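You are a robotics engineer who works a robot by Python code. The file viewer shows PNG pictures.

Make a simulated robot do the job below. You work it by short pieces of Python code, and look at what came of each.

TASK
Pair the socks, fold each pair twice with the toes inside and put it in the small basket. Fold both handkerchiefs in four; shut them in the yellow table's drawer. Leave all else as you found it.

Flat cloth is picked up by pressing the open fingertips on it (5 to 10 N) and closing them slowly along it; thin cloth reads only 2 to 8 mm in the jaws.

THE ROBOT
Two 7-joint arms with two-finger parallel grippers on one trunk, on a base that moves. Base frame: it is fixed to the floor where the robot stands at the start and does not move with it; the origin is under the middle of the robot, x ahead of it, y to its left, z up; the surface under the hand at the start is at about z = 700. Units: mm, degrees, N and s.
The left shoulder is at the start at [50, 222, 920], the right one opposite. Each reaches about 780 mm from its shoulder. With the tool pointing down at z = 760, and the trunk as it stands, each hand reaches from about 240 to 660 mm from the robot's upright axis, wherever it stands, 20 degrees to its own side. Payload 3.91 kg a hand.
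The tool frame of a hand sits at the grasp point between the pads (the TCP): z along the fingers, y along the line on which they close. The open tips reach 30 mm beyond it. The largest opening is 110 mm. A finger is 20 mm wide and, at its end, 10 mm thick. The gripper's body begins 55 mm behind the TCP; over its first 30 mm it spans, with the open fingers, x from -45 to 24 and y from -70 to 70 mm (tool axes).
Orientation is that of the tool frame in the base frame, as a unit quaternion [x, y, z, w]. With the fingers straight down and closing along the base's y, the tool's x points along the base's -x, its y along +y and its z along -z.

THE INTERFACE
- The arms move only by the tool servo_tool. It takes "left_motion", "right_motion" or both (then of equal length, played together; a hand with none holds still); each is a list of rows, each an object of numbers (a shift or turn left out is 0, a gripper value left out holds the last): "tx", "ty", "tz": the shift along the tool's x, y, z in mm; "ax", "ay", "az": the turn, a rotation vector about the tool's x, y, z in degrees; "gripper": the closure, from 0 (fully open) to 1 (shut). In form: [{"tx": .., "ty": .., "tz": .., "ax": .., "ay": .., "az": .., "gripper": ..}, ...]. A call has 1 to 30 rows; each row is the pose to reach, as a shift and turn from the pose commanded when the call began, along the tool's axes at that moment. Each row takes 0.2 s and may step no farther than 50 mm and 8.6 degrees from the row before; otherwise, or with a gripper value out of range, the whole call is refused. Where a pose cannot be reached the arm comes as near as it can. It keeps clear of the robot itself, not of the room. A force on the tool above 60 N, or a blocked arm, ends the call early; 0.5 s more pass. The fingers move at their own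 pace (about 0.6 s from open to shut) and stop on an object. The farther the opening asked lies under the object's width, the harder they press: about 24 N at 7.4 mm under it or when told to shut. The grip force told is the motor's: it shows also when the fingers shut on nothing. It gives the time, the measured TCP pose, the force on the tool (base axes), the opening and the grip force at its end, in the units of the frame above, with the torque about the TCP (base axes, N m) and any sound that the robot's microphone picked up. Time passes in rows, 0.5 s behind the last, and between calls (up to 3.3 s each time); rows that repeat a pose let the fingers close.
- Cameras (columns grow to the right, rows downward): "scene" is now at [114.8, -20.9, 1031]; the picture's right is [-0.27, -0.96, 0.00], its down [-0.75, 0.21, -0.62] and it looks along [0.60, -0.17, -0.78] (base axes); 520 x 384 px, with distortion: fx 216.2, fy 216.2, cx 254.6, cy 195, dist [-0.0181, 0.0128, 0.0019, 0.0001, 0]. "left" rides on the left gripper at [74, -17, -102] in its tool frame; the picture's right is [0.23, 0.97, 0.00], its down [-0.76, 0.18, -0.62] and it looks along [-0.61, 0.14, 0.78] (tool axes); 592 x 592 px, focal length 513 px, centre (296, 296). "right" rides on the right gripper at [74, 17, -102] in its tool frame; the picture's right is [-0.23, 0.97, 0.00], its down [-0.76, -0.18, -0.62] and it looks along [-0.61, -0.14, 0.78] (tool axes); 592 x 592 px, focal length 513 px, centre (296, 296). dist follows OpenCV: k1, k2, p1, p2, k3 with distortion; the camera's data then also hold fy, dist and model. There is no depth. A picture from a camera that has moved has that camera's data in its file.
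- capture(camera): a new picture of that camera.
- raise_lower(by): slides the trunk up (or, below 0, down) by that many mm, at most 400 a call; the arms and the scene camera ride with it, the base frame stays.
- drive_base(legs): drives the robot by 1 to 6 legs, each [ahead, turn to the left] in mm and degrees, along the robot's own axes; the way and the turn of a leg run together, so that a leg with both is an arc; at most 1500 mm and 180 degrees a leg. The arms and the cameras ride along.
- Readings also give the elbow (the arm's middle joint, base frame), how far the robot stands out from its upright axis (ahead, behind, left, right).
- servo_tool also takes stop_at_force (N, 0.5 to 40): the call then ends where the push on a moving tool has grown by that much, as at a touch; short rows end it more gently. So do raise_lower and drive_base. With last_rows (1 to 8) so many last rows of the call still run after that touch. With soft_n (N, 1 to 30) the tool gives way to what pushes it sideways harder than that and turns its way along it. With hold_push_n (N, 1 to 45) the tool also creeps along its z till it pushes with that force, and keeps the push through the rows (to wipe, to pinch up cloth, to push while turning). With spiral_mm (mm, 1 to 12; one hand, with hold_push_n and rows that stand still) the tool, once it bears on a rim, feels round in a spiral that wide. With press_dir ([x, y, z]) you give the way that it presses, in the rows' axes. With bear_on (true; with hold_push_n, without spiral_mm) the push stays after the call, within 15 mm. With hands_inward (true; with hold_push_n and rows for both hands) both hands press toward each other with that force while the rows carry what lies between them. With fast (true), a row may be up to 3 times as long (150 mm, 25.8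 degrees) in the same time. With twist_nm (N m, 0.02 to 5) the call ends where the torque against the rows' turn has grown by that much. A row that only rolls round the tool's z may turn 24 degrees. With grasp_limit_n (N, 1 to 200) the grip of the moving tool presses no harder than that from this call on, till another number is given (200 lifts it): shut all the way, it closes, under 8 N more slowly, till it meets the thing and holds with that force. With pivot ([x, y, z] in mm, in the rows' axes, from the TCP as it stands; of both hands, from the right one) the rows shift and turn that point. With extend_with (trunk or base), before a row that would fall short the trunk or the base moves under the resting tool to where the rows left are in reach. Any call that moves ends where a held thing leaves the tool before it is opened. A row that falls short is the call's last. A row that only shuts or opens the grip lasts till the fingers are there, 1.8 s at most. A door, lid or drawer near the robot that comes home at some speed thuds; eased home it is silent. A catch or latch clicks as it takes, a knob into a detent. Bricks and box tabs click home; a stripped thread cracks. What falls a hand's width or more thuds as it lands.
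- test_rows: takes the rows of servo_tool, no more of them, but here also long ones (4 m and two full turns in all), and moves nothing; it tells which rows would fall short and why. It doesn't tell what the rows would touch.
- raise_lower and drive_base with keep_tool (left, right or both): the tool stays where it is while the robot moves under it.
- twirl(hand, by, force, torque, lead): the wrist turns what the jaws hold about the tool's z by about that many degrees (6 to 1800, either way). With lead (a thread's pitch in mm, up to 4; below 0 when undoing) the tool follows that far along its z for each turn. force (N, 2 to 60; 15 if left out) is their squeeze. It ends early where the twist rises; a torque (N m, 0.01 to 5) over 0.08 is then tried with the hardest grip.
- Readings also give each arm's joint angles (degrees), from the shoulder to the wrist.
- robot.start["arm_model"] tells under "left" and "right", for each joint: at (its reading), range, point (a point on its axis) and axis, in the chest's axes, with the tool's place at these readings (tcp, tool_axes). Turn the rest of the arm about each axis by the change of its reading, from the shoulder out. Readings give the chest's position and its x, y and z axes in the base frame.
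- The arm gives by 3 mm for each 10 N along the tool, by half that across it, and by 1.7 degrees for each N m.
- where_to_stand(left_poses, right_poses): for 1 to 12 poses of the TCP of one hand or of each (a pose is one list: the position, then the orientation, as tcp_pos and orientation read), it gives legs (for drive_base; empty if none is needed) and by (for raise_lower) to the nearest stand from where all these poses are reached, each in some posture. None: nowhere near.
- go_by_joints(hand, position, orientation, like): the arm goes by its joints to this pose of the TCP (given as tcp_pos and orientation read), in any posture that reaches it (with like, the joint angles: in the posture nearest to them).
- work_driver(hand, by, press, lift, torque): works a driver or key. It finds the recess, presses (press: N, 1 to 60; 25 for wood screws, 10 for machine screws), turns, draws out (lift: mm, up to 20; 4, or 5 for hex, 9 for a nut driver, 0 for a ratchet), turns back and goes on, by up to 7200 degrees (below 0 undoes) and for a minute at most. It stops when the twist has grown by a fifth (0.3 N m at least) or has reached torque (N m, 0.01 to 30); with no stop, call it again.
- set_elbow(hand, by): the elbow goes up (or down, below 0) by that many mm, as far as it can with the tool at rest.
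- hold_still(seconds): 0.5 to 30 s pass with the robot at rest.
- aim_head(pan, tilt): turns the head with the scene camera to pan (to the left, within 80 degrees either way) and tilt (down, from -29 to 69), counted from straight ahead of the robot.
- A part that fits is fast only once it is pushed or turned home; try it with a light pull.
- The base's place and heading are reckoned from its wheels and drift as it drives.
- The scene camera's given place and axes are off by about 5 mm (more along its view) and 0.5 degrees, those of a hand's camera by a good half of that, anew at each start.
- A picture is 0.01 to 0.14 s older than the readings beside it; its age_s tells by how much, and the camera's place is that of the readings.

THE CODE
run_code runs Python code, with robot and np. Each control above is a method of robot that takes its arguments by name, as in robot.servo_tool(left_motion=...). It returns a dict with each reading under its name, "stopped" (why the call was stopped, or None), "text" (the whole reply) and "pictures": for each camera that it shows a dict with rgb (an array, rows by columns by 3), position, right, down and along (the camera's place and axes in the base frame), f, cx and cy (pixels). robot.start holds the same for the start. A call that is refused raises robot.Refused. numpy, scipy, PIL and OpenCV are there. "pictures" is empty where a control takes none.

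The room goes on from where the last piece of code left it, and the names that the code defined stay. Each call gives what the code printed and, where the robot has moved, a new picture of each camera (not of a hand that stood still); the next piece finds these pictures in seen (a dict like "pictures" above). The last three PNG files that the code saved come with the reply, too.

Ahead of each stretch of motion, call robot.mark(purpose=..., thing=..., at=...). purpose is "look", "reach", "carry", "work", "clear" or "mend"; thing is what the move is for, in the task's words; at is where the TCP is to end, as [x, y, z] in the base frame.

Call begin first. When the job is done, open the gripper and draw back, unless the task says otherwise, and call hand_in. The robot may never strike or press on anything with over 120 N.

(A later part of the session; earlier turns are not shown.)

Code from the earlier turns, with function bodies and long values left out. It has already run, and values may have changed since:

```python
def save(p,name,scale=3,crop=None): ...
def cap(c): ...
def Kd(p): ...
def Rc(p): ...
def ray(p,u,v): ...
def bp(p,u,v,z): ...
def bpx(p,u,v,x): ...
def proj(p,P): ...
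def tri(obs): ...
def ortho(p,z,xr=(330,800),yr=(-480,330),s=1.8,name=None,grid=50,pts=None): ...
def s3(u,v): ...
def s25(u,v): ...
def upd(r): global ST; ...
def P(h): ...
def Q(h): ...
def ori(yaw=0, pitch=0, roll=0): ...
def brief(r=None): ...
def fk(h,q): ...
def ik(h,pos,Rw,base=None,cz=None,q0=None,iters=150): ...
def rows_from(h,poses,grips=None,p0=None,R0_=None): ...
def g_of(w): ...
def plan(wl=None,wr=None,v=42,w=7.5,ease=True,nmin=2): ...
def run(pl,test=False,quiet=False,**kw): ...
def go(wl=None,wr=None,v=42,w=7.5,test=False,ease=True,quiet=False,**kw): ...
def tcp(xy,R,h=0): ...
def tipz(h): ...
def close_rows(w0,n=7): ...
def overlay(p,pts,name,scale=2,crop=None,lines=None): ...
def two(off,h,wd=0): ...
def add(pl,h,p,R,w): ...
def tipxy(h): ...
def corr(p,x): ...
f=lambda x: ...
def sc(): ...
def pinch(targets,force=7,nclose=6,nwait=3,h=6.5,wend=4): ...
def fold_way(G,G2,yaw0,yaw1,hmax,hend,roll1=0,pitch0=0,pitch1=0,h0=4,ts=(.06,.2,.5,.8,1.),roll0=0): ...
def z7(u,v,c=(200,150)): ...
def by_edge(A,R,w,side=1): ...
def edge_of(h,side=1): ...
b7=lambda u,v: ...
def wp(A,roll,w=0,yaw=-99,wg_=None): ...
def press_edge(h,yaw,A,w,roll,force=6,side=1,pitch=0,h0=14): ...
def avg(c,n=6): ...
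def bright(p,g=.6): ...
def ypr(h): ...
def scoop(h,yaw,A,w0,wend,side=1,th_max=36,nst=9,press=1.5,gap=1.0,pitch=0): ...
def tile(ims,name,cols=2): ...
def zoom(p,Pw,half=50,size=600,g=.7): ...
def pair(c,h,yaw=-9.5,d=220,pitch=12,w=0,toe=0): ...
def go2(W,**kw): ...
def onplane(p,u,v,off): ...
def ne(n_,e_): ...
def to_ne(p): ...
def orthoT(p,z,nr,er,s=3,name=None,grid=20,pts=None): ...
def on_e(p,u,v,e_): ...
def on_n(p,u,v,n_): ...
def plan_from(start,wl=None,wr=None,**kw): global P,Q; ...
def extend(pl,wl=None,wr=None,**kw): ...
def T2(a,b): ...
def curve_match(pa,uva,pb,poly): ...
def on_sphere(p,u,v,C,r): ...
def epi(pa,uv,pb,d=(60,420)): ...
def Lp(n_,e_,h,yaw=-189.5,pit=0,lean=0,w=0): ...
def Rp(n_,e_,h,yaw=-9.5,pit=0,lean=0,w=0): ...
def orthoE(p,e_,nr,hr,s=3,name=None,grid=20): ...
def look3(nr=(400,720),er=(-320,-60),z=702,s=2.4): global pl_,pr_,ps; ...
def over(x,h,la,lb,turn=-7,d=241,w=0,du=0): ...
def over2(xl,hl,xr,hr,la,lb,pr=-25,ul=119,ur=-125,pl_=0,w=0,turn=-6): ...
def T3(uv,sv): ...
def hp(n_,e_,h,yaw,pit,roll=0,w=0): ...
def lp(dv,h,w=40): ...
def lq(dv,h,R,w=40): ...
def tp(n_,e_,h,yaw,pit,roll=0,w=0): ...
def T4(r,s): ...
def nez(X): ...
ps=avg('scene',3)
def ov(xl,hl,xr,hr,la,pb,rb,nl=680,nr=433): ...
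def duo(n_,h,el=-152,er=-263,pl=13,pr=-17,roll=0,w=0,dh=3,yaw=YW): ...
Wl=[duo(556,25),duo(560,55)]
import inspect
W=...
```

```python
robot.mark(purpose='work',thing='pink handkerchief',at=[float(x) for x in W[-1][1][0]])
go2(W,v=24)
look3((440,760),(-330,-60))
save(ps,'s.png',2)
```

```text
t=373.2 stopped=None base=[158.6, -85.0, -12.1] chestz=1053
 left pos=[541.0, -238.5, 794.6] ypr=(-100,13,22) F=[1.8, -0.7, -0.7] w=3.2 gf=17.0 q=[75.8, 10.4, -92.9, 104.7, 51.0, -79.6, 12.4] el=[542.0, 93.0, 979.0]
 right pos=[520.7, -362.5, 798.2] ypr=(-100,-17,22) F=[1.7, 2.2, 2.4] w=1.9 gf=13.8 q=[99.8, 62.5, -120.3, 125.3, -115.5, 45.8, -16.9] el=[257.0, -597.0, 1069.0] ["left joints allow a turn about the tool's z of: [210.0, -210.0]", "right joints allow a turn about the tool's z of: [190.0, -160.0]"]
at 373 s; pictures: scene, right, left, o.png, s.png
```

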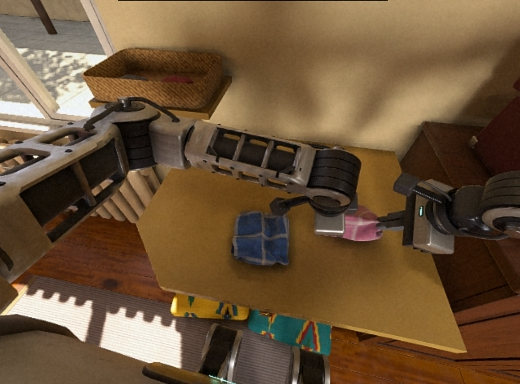

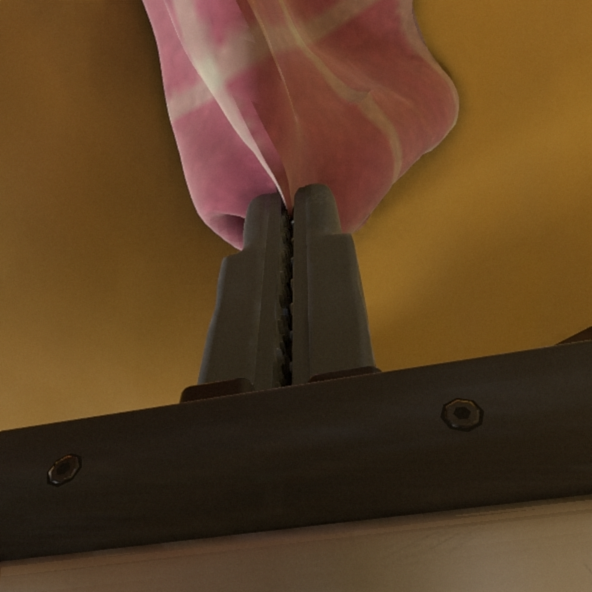

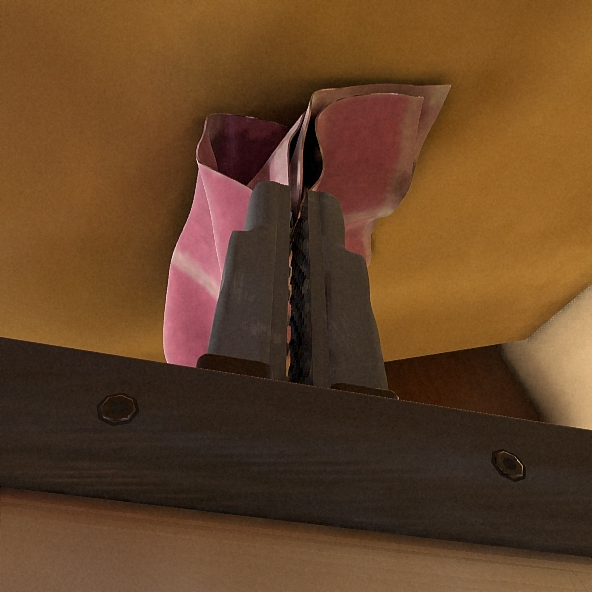

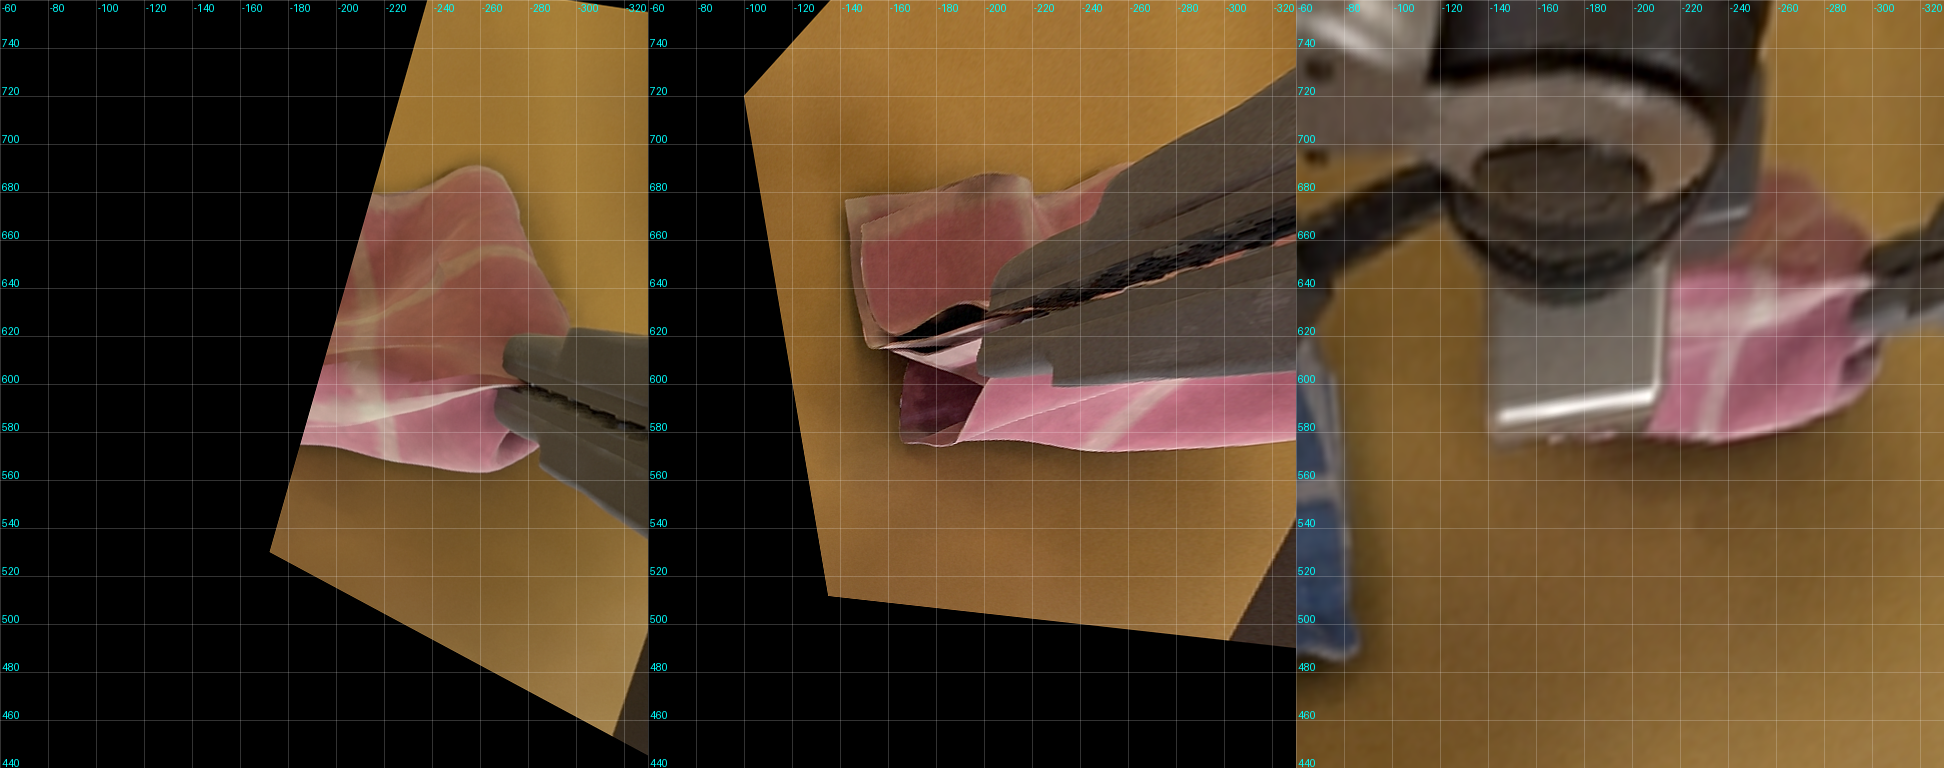

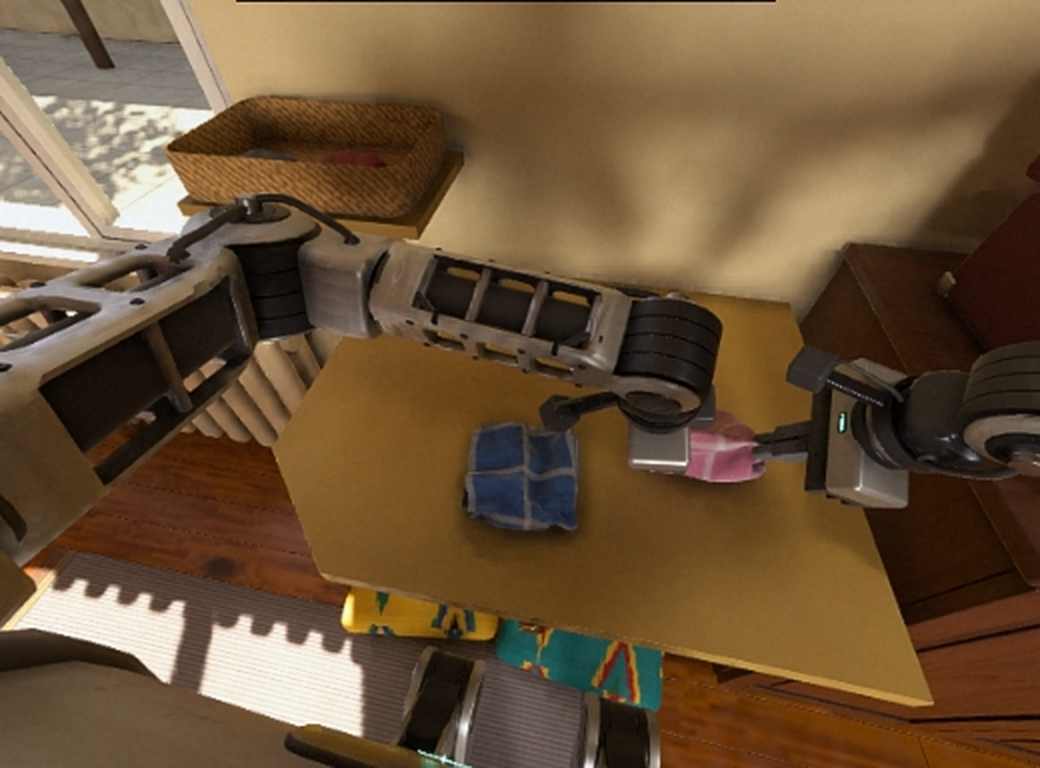

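```python
pl_=avg('left',4);pr_=avg('right',4)
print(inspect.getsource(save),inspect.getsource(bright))
save(bright(pl_,.6),'a.png',4,(150,60,470,380))
save(bright(pr_,.7),'b.png',3,(120,0,480,300))
```

```text
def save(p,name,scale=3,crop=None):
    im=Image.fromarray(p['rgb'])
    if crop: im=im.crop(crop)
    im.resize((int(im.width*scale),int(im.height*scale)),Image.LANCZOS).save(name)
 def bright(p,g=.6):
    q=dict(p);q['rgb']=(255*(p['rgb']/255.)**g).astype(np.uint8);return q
at 373 s; pictures: a.png, b.png
```

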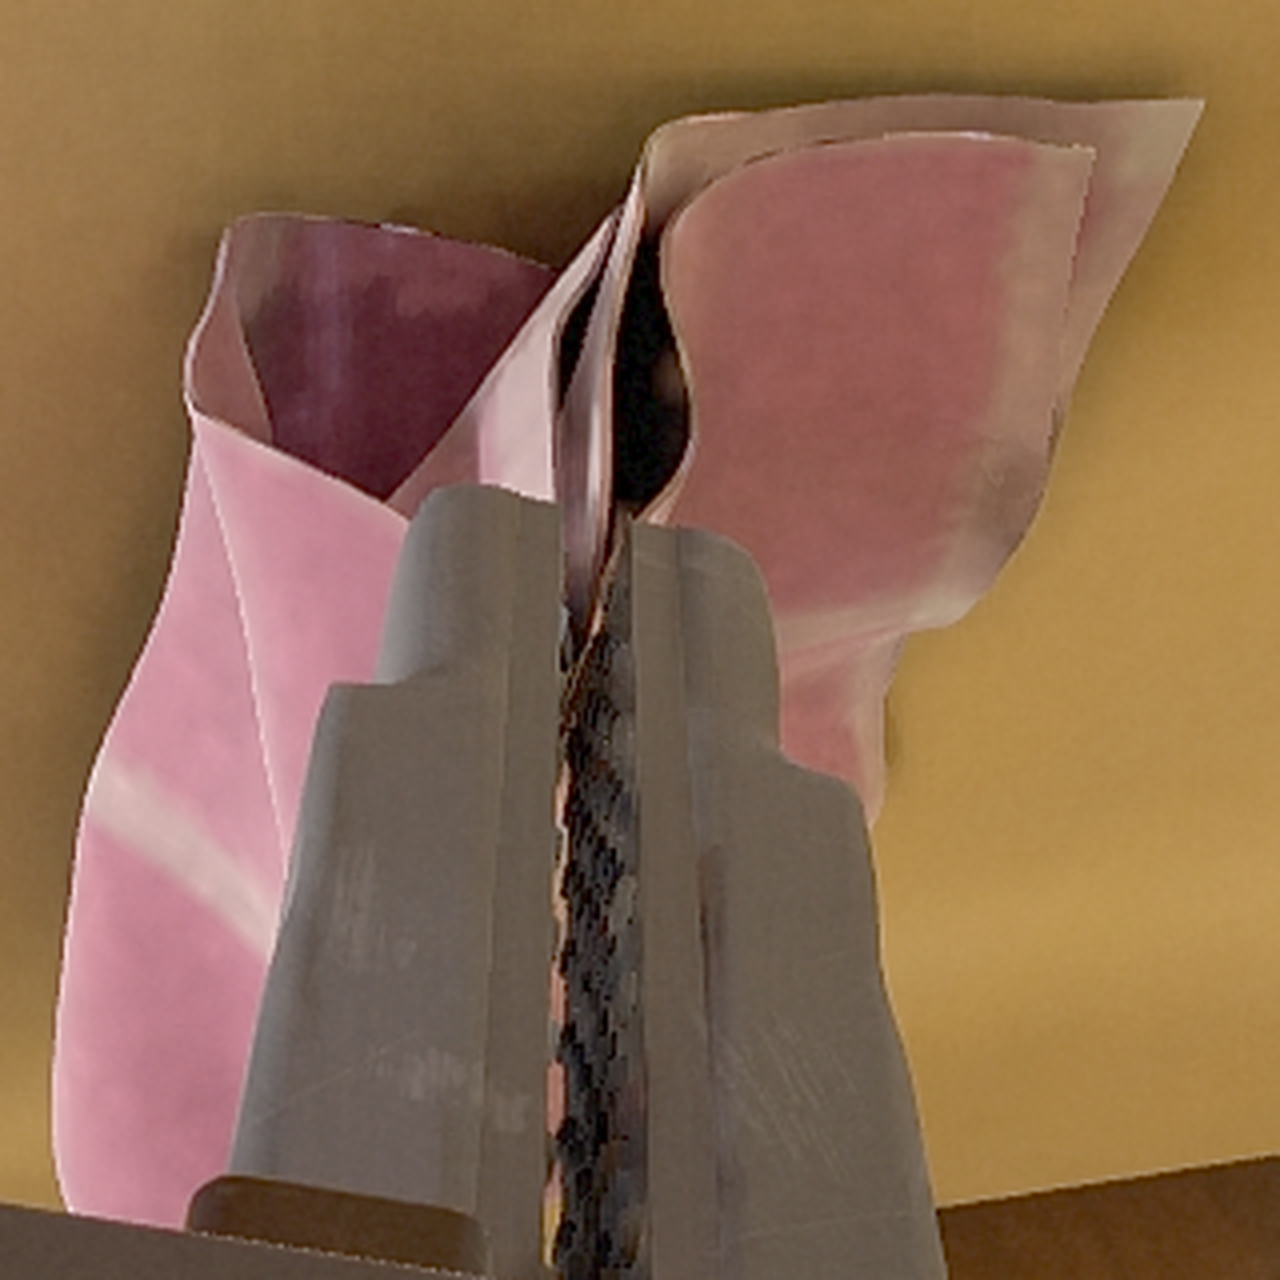

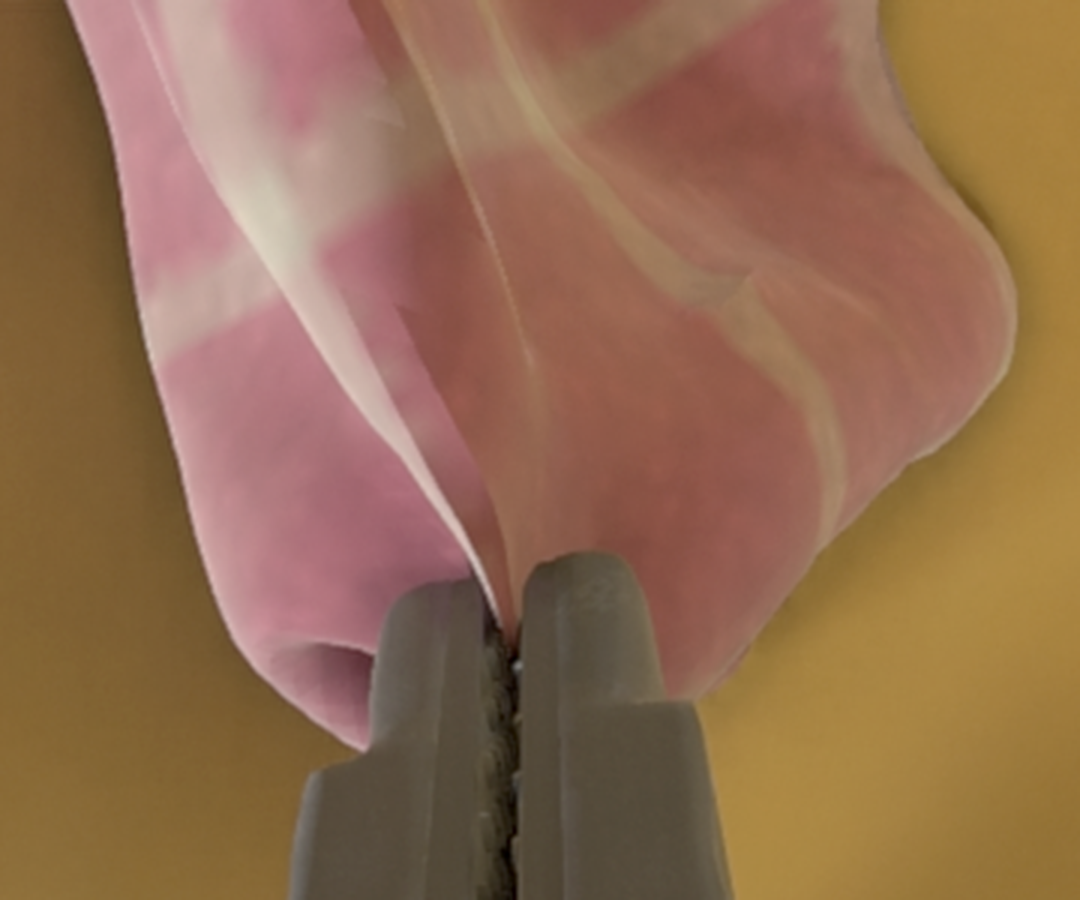

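```python
W=[duo(535,40,roll=20,el=-151,er=-264),duo(505,19,roll=18,el=-150,er=-265),duo(486,8,roll=16,el=-150,er=-265)]
r=go2(W,v=24,test=True)
if 'every row is in reach' in r['text']:
    robot.mark(purpose='work',thing='pink handkerchief',at=[float(x) for x in W[-1][1][0]])
    go2(W,v=24)
    look3((440,700),(-330,-60))
    save(ps,'s.png',2)
```

```text
6 rows: every row is in reach
t=374.8 stopped=None base=[158.6, -85.0, -12.1] chestz=1053
 left pos=[447.6, -220.7, 738.8] ypr=(-99,13,16) F=[0.8, -2.4, -0.3] w=3.2 gf=17.0 q=[66.7, 9.3, -98.7, 113.9, 44.2, -81.7, 23.0] el=[526.0, 91.0, 933.0]
 right pos=[426.2, -347.4, 742.5] ypr=(-99,-18,16) F=[1.6, 3.3, 1.5] w=1.9 gf=13.2 q=[89.1, 70.3, -124.4, 135.7, -129.4, 45.1, -11.9] el=[217.0, -608.0, 1040.0] ["left joints allow a turn about the tool's z of: [240.0, -190.0]", "right joints allow a turn about the tool's z of: [190.0, -170.0]"]
at 375 s; pictures: scene, right, left, o.png, s.png
```

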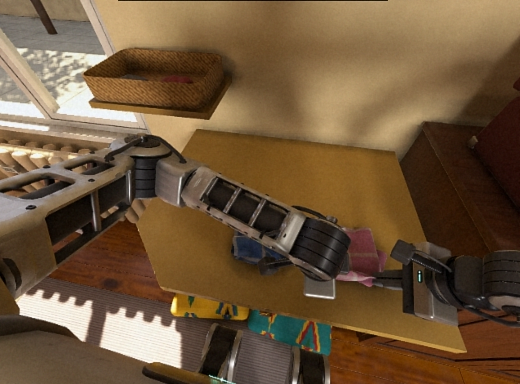

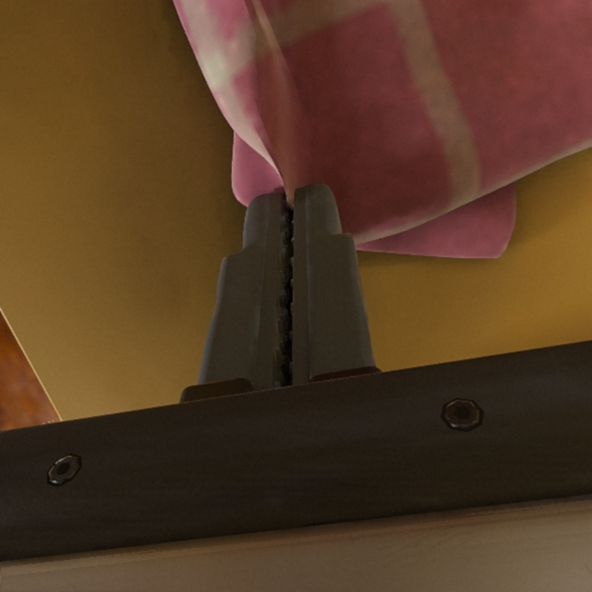

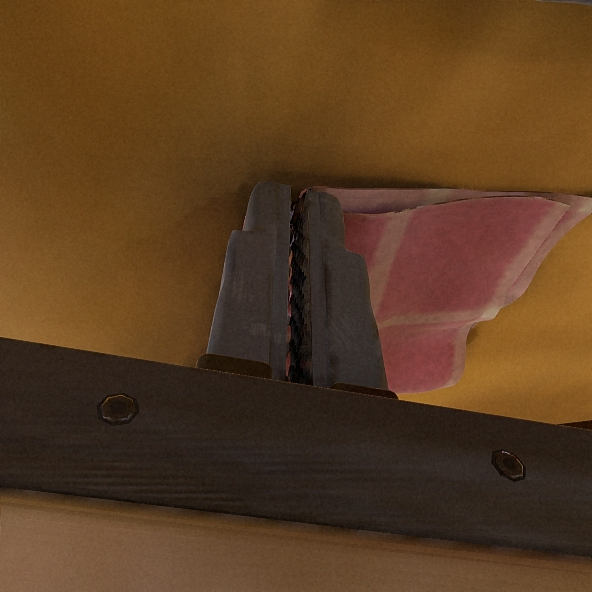

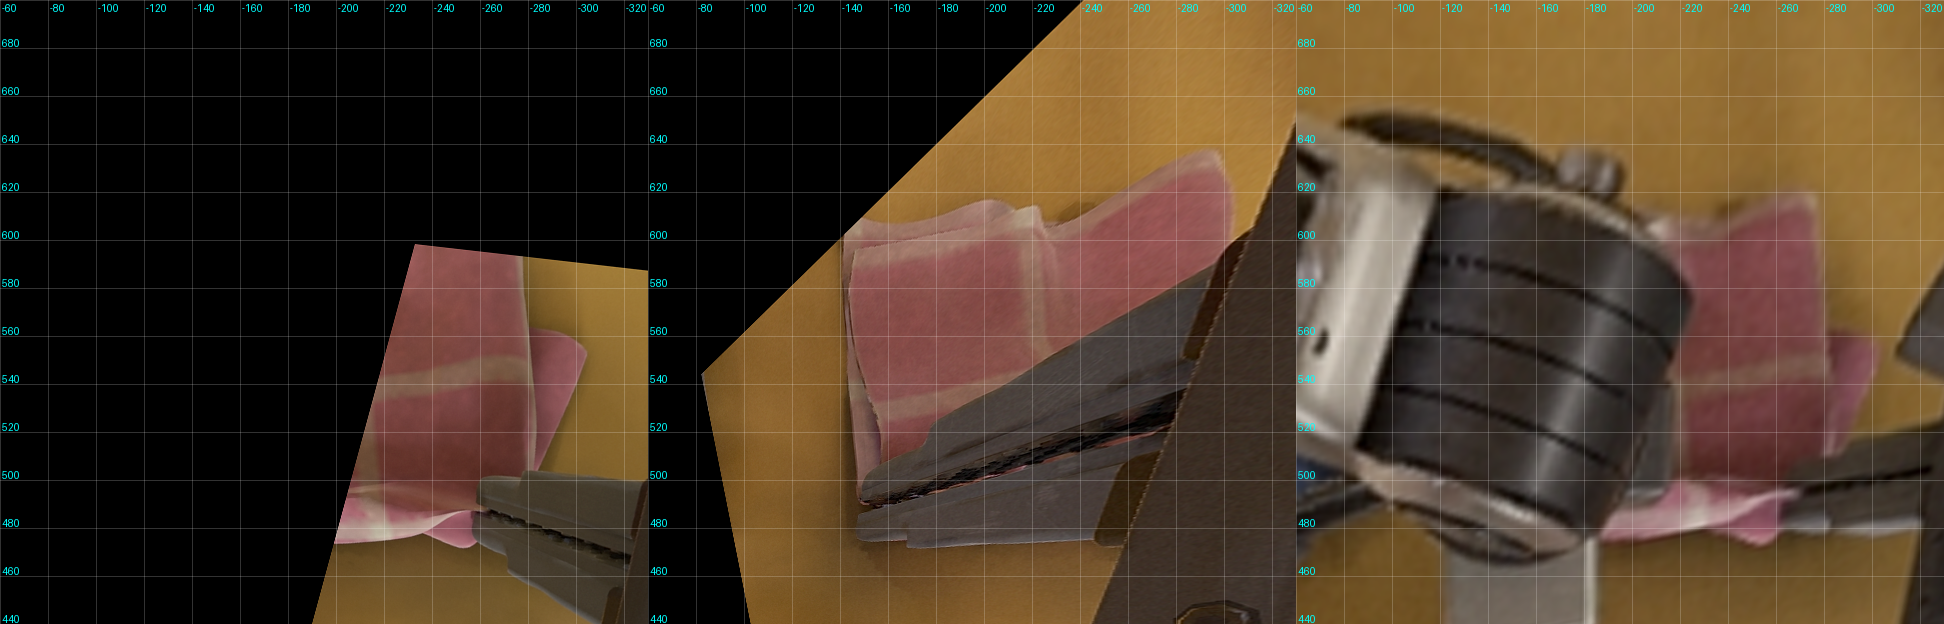

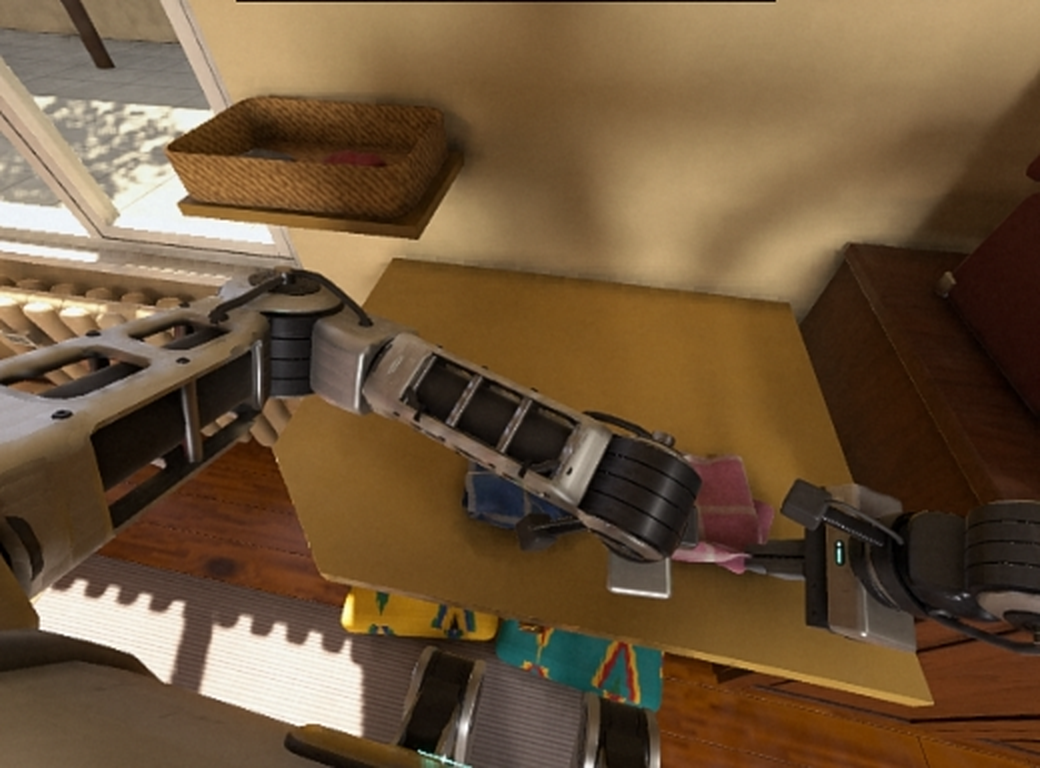

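```python
pl_=avg('left',6);pr_=avg('right',6)
save(bright(pl_,.5),'a.png',5,(280,160,592,410))
save(bright(pr_,.7),'b.png',3.5,(170,0,592,300))
```

```text
at 375 s; pictures: a.png, b.png
```

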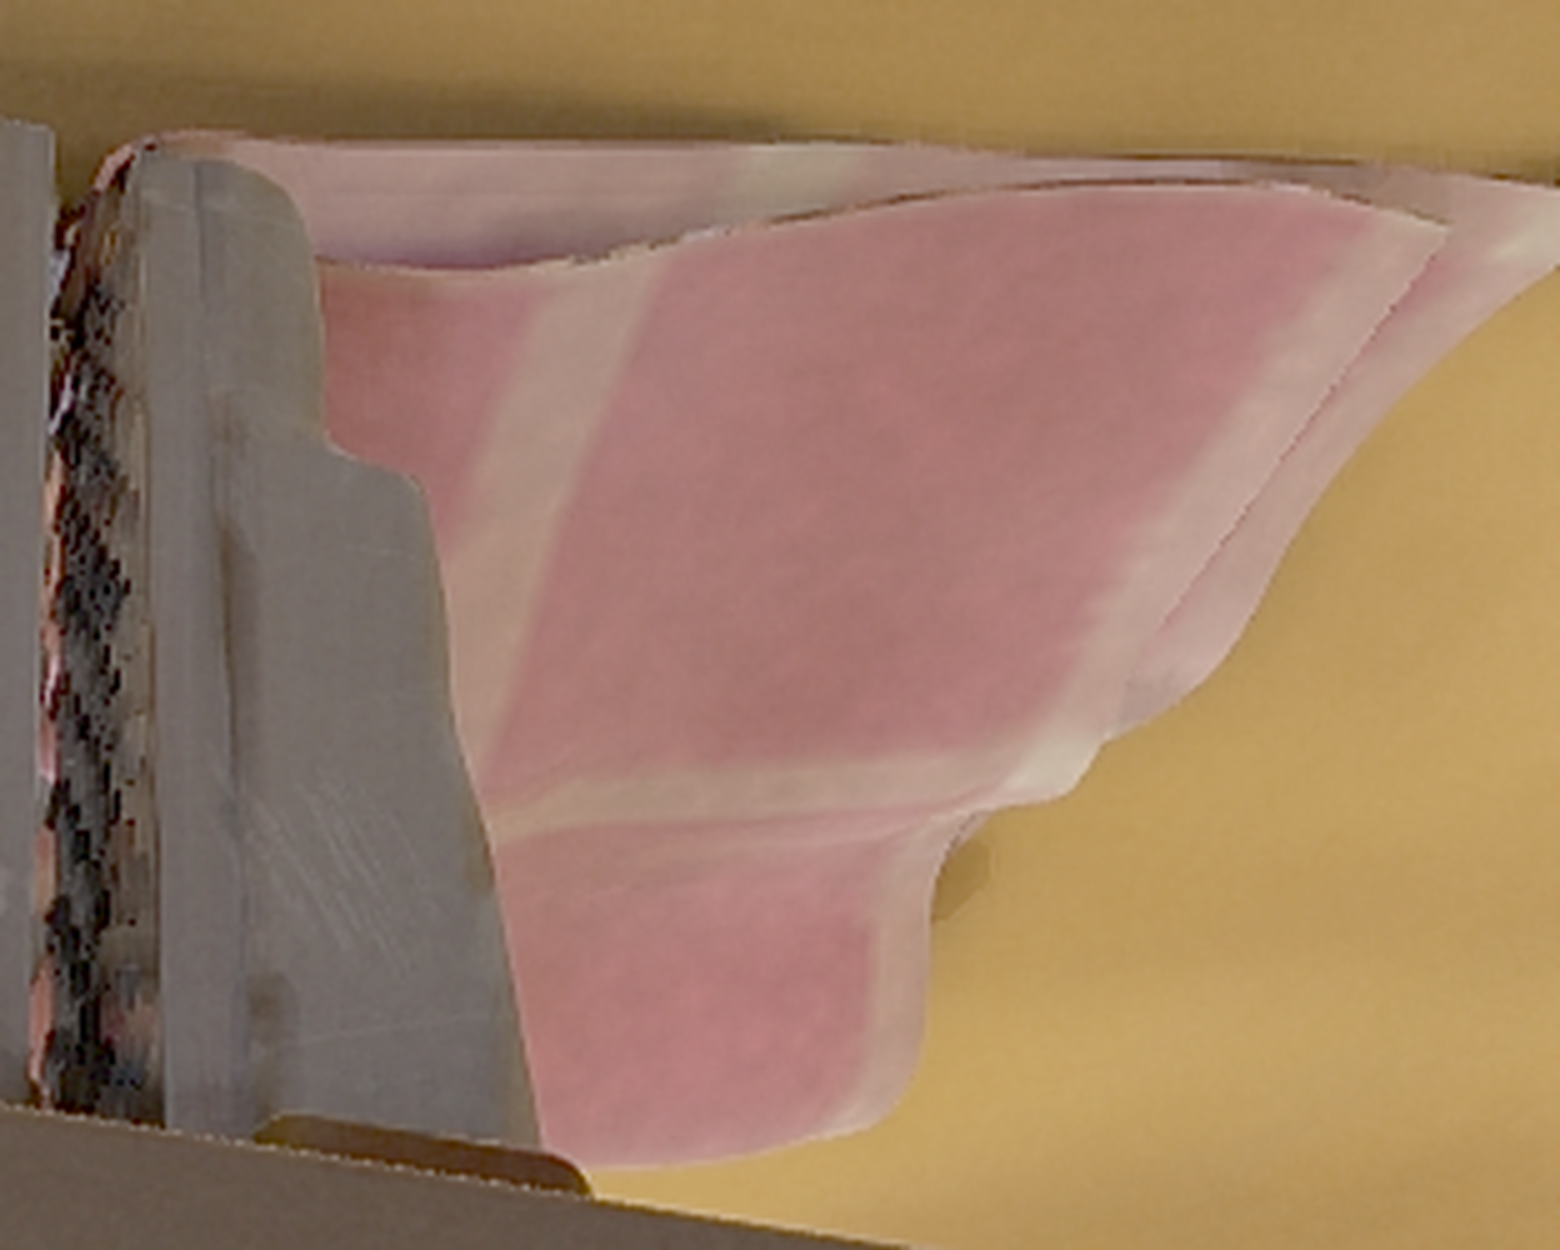

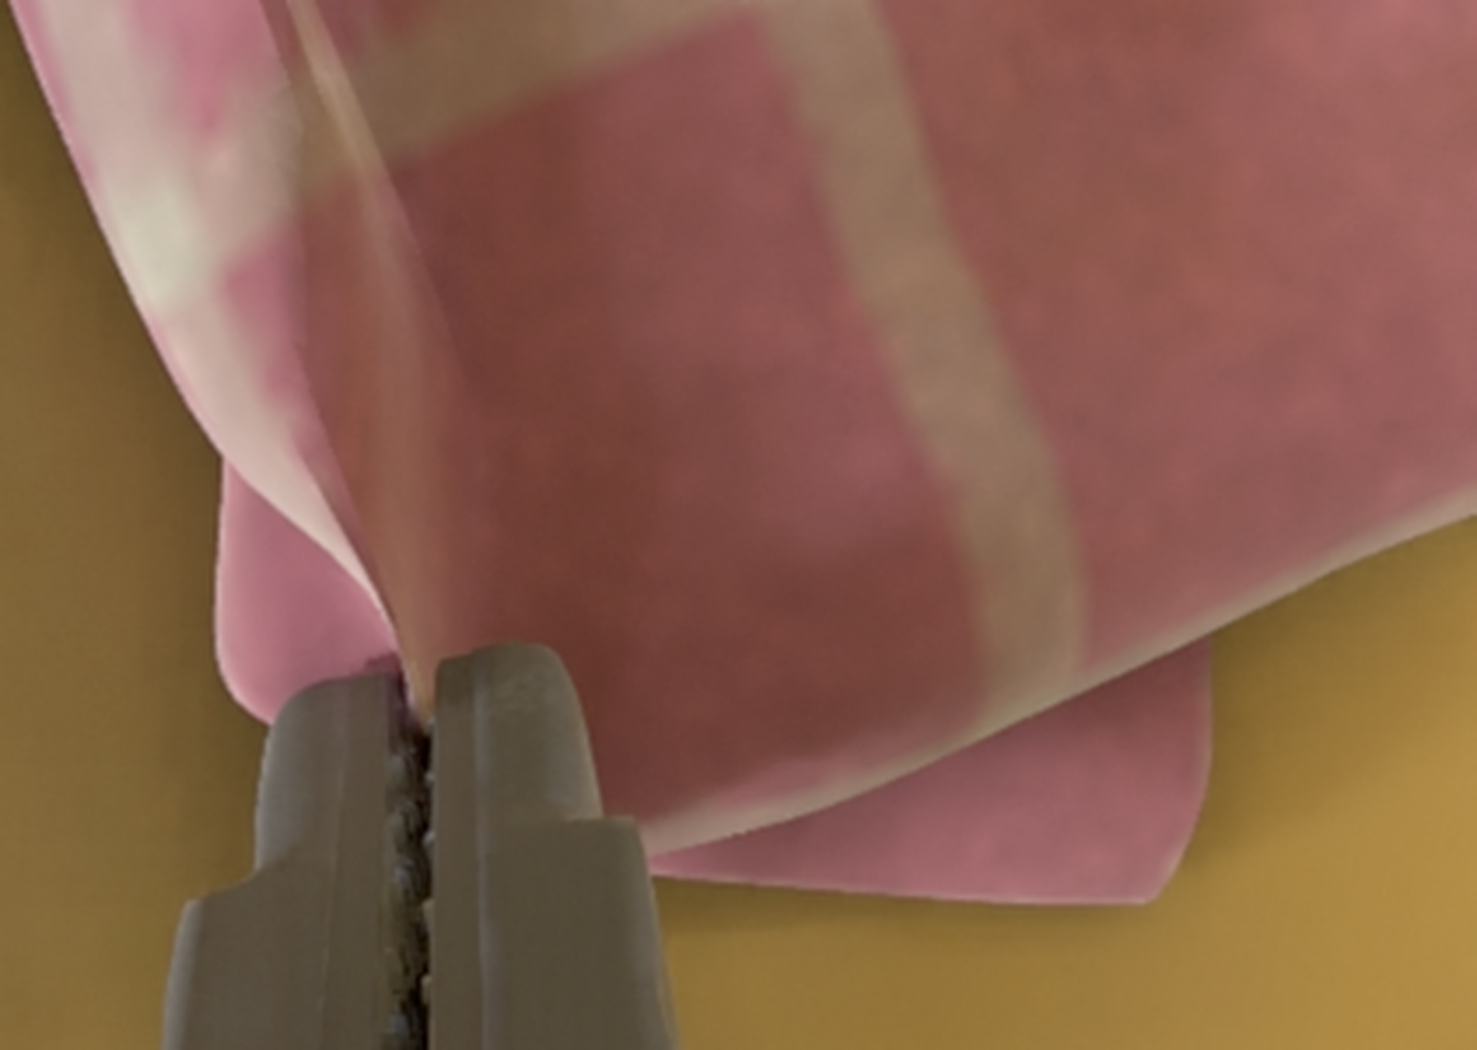

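```python
kw=dict(el=-150,er=-265)
W=[duo(520,70,roll=16,**kw),duo(600,140,roll=22,**kw),duo(700,160,roll=35,**kw),duo(770,150,roll=45,**kw),duo(770,120,roll=45,**kw),duo(700,100,roll=45,**kw),duo(620,85,roll=38,**kw),duo(560,55,roll=28,**kw),duo(505,19,roll=18,**kw)]
q={'left':None,'right':None}
for w_ in W:
    o=[]
    for i,h in enumerate(('left','right')):
        a=ik(h,w_[i][0],w_[i][1],q0=q[h]);q[h]=a[0];o.append(a)
    print(o)
go2(W,v=24,test=True)
```

```text
[(array([ 74.,  10., -91., 113.,  55., -85.,  17.]), 0.0, 0.0, array([539.,  93., 970.])), (array([ 101.,   70., -120.,  134., -110.,   51.,  -21.]), 0.0, 0.0, array([ 218., -605., 1065.]))]
[(array([ 82.,  10., -84., 104.,  60., -85.,   8.]), 0.0, 0.0, array([ 548.,   94., 1014.])), (array([ 108.,   64., -114.,  124.,  -98.,   54.,  -27.]), 0.0, 0.0, array([ 246., -596., 1091.]))]
[(array([ 85.,   9., -87.,  91.,  50., -78.,   2.]), 0.0, 0.0, array([ 549.,   86., 1026.])), (array([ 106.,   55., -112.,  111., -109.,   46.,  -22.]), 0.0, 0.0, array([ 288., -579., 1095.]))]
[(array([ 83.,   6., -91.,  79.,  40., -69.,   1.]), 0.0, 0.0, array([ 546.,   70., 1019.])), (array([  99.,   48., -112.,  100., -124.,   38.,  -13.]), 0.0, 0.0, array([ 323., -562., 1080.]))]
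[(array([ 81.,   6., -93.,  78.,  37., -67.,   3.]), 0.0, 0.0, array([ 543.,   69., 1004.])), (array([  95.,   48., -112.,   98., -130.,   36.,   -9.]), 0.0, 0.0, array([ 327., -560., 1065.]))]
[(array([ 78.,   8., -96.,  94.,  31., -76.,  14.]), 0.0, 0.0, array([543.,  82., 990.])), (array([  91.,   56., -111.,  115., -144.,   42.,    1.]), 0.0, 0.0, array([ 287., -583., 1050.]))]
[(array([ 76.,   9., -96., 106.,  35., -84.,  19.]), 0.0, 0.0, array([541.,  87., 979.])), (array([  92.,   65., -114.,  128., -141.,   46.,   -1.]), 0.0, 0.0, array([ 247., -598., 1050.]))]
[(array([ 72.,   9., -96., 110.,  40., -85.,  20.]), 0.0, 0.0, array([536.,  89., 961.])), (array([  92.,   68., -118.,  133., -134.,   46.,   -7.]), 0.0, 0.0, array([ 228., -603., 1048.]))]
[(array([ 67.,   9., -97., 112.,  44., -83.,  21.]), 0.0, 0.0, array([527.,  92., 936.])), (array([  90.,   70., -122.,  134., -128.,   46.,  -13.]), 0.0, 0.0, array([ 219., -605., 1043.]))]
29 rows: every row is in reach
at 375 s; pictures: scene
```

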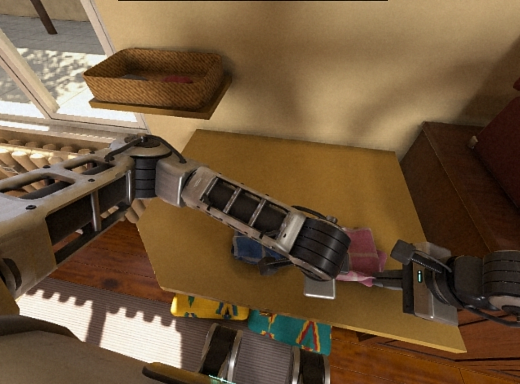

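```python
W1=W[:4]
robot.mark(purpose='mend',thing='pink handkerchief',at=[float(x) for x in W1[-1][1][0]])
go2(W1,v=30)
pl_=avg('left',3);pr_=avg('right',3);ps=avg('scene',4)
save(bright(ps,.8),'s.png',6,(260,120,460,260))
```

```text
t=377.9 stopped=None base=[158.6, -85.0, -12.1] chestz=1053
 left pos=[714.9, -268.0, 872.3] ypr=(-100,13,45) F=[-0.2, -0.4, -0.9] w=3.2 gf=17.4 q=[83.3, 6.1, -90.4, 79.4, 40.1, -69.5, 0.2] el=[546.0, 69.0, 1018.0]
 right pos=[693.9, -390.8, 874.3] ypr=(-99,-17,45) F=[-0.4, 1.7, 1.0] w=1.9 gf=13.8 q=[97.6, 48.3, -109.4, 99.7, -124.3, 39.1, -14.2] el=[324.0, -564.0, 1074.0] ["left joints allow a turn about the tool's z of: [200.0, -220.0]", "right joints allow a turn about the tool's z of: [250.0, -190.0]"]
at 379 s; pictures: scene, right, left, s.png
```

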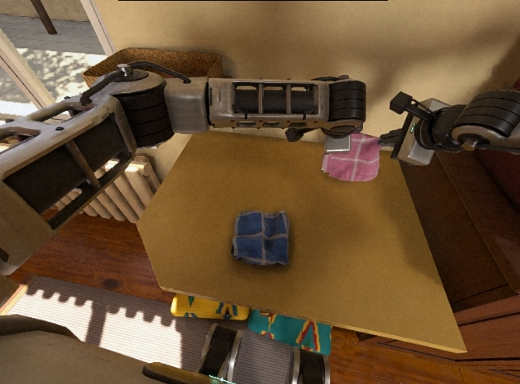

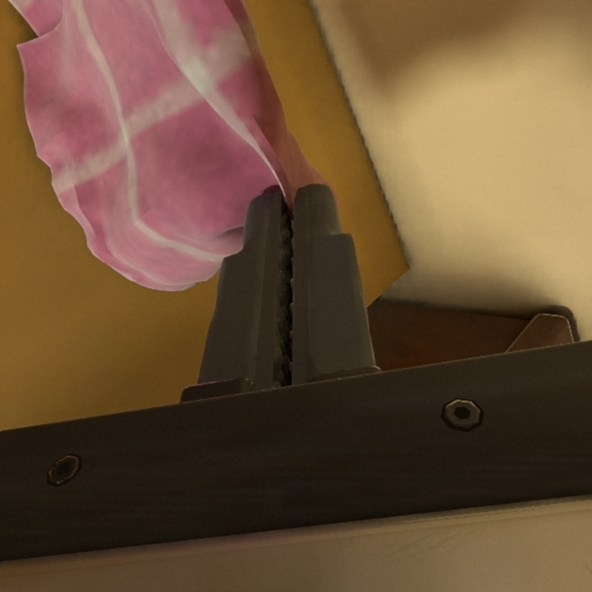

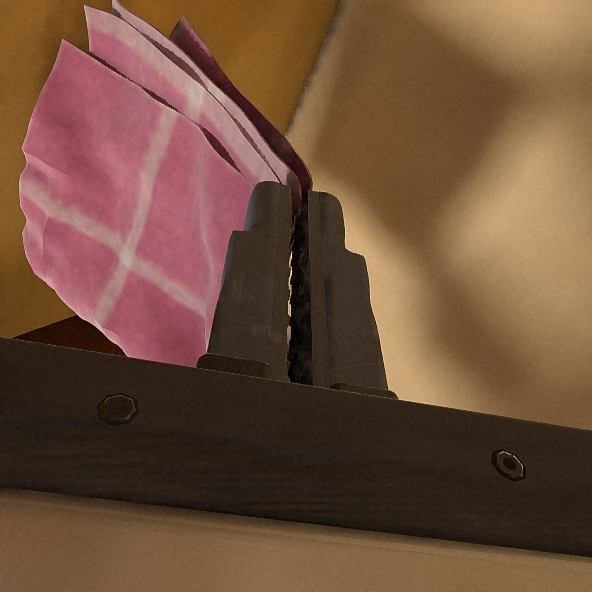

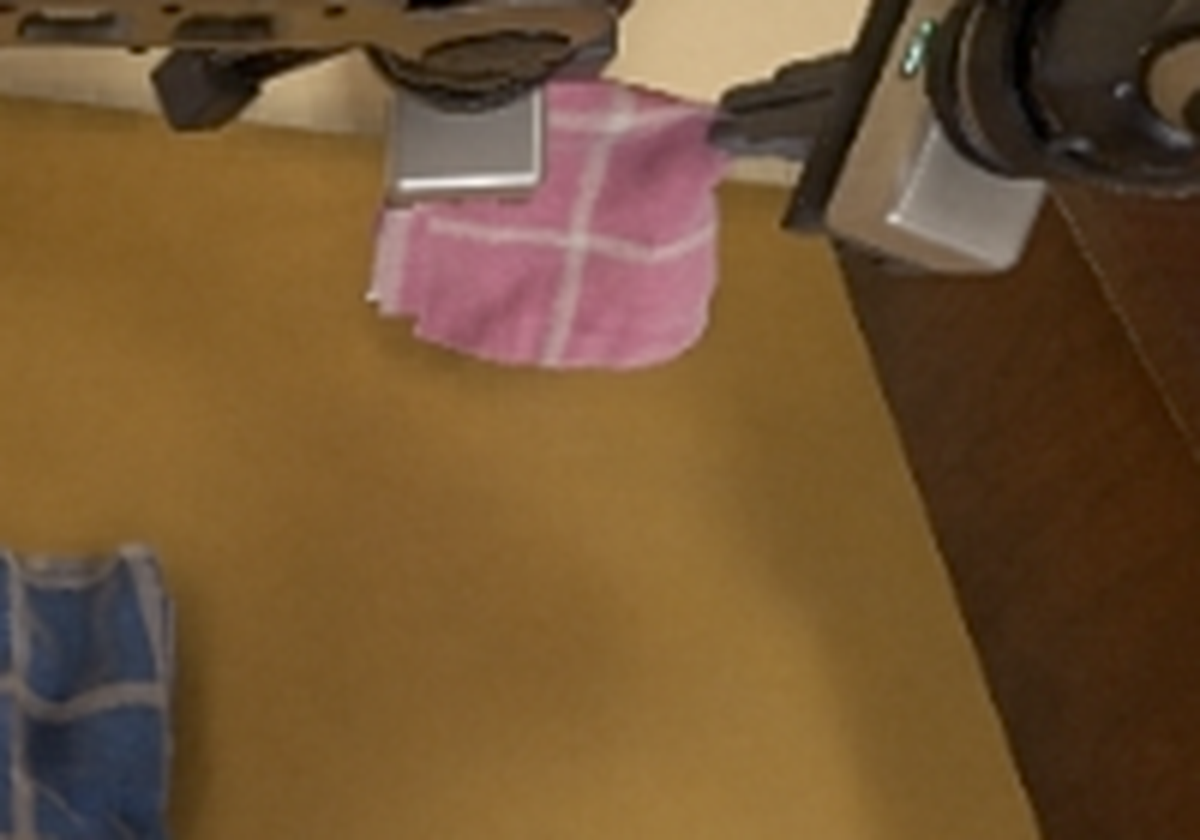

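```python
def T3(*a):
    X=tri(*a)
    return X
for name,a in dict(c1=[(pl_,63,38),(pr_,17,45),(ps,329.2,175)],cross=[(pl_,128,260),(pr_,125,140),(ps,356.3,160)],c2=[(pl_,88,6),(pr_,38,38),(ps,324,172.3)],stripeend=[(pl_,20,183),(pr_,55,190)]).items():
    try:
        X=tri(a)
    except Exception as ex:
        print(ex);X=None
    print(name,X)
save(bright(pl_,.7),'a.png',3,(0,0,360,380));save(bright(pr_,.7),'b.png',3,(0,0,360,320))
```

```text
c1 (array([ 727.14479465, -298.05037458,  721.10109697]), [array([-0.4,  2. ]), array([0.9, 1.6]), array([-0.5, -0.1])])
cross (array([ 712.43708494, -347.95930586,  793.59381695]), [array([-3.6, -2. ]), array([ 0.6, -1. ]), array([ 0.3, -0.5])])
c2 (array([ 744.6442408 , -293.68861932,  709.16318971]), [array([1.1, 1.5]), array([ -0. , -11.7]), array([1.1, 1.2])])
stripeend (array([ 695.10352884, -350.65340568,  734.83129962]), [array([-1. ,  0.2]), array([ 0.7, -0.6])])
at 379 s; pictures: a.png, b.png
```

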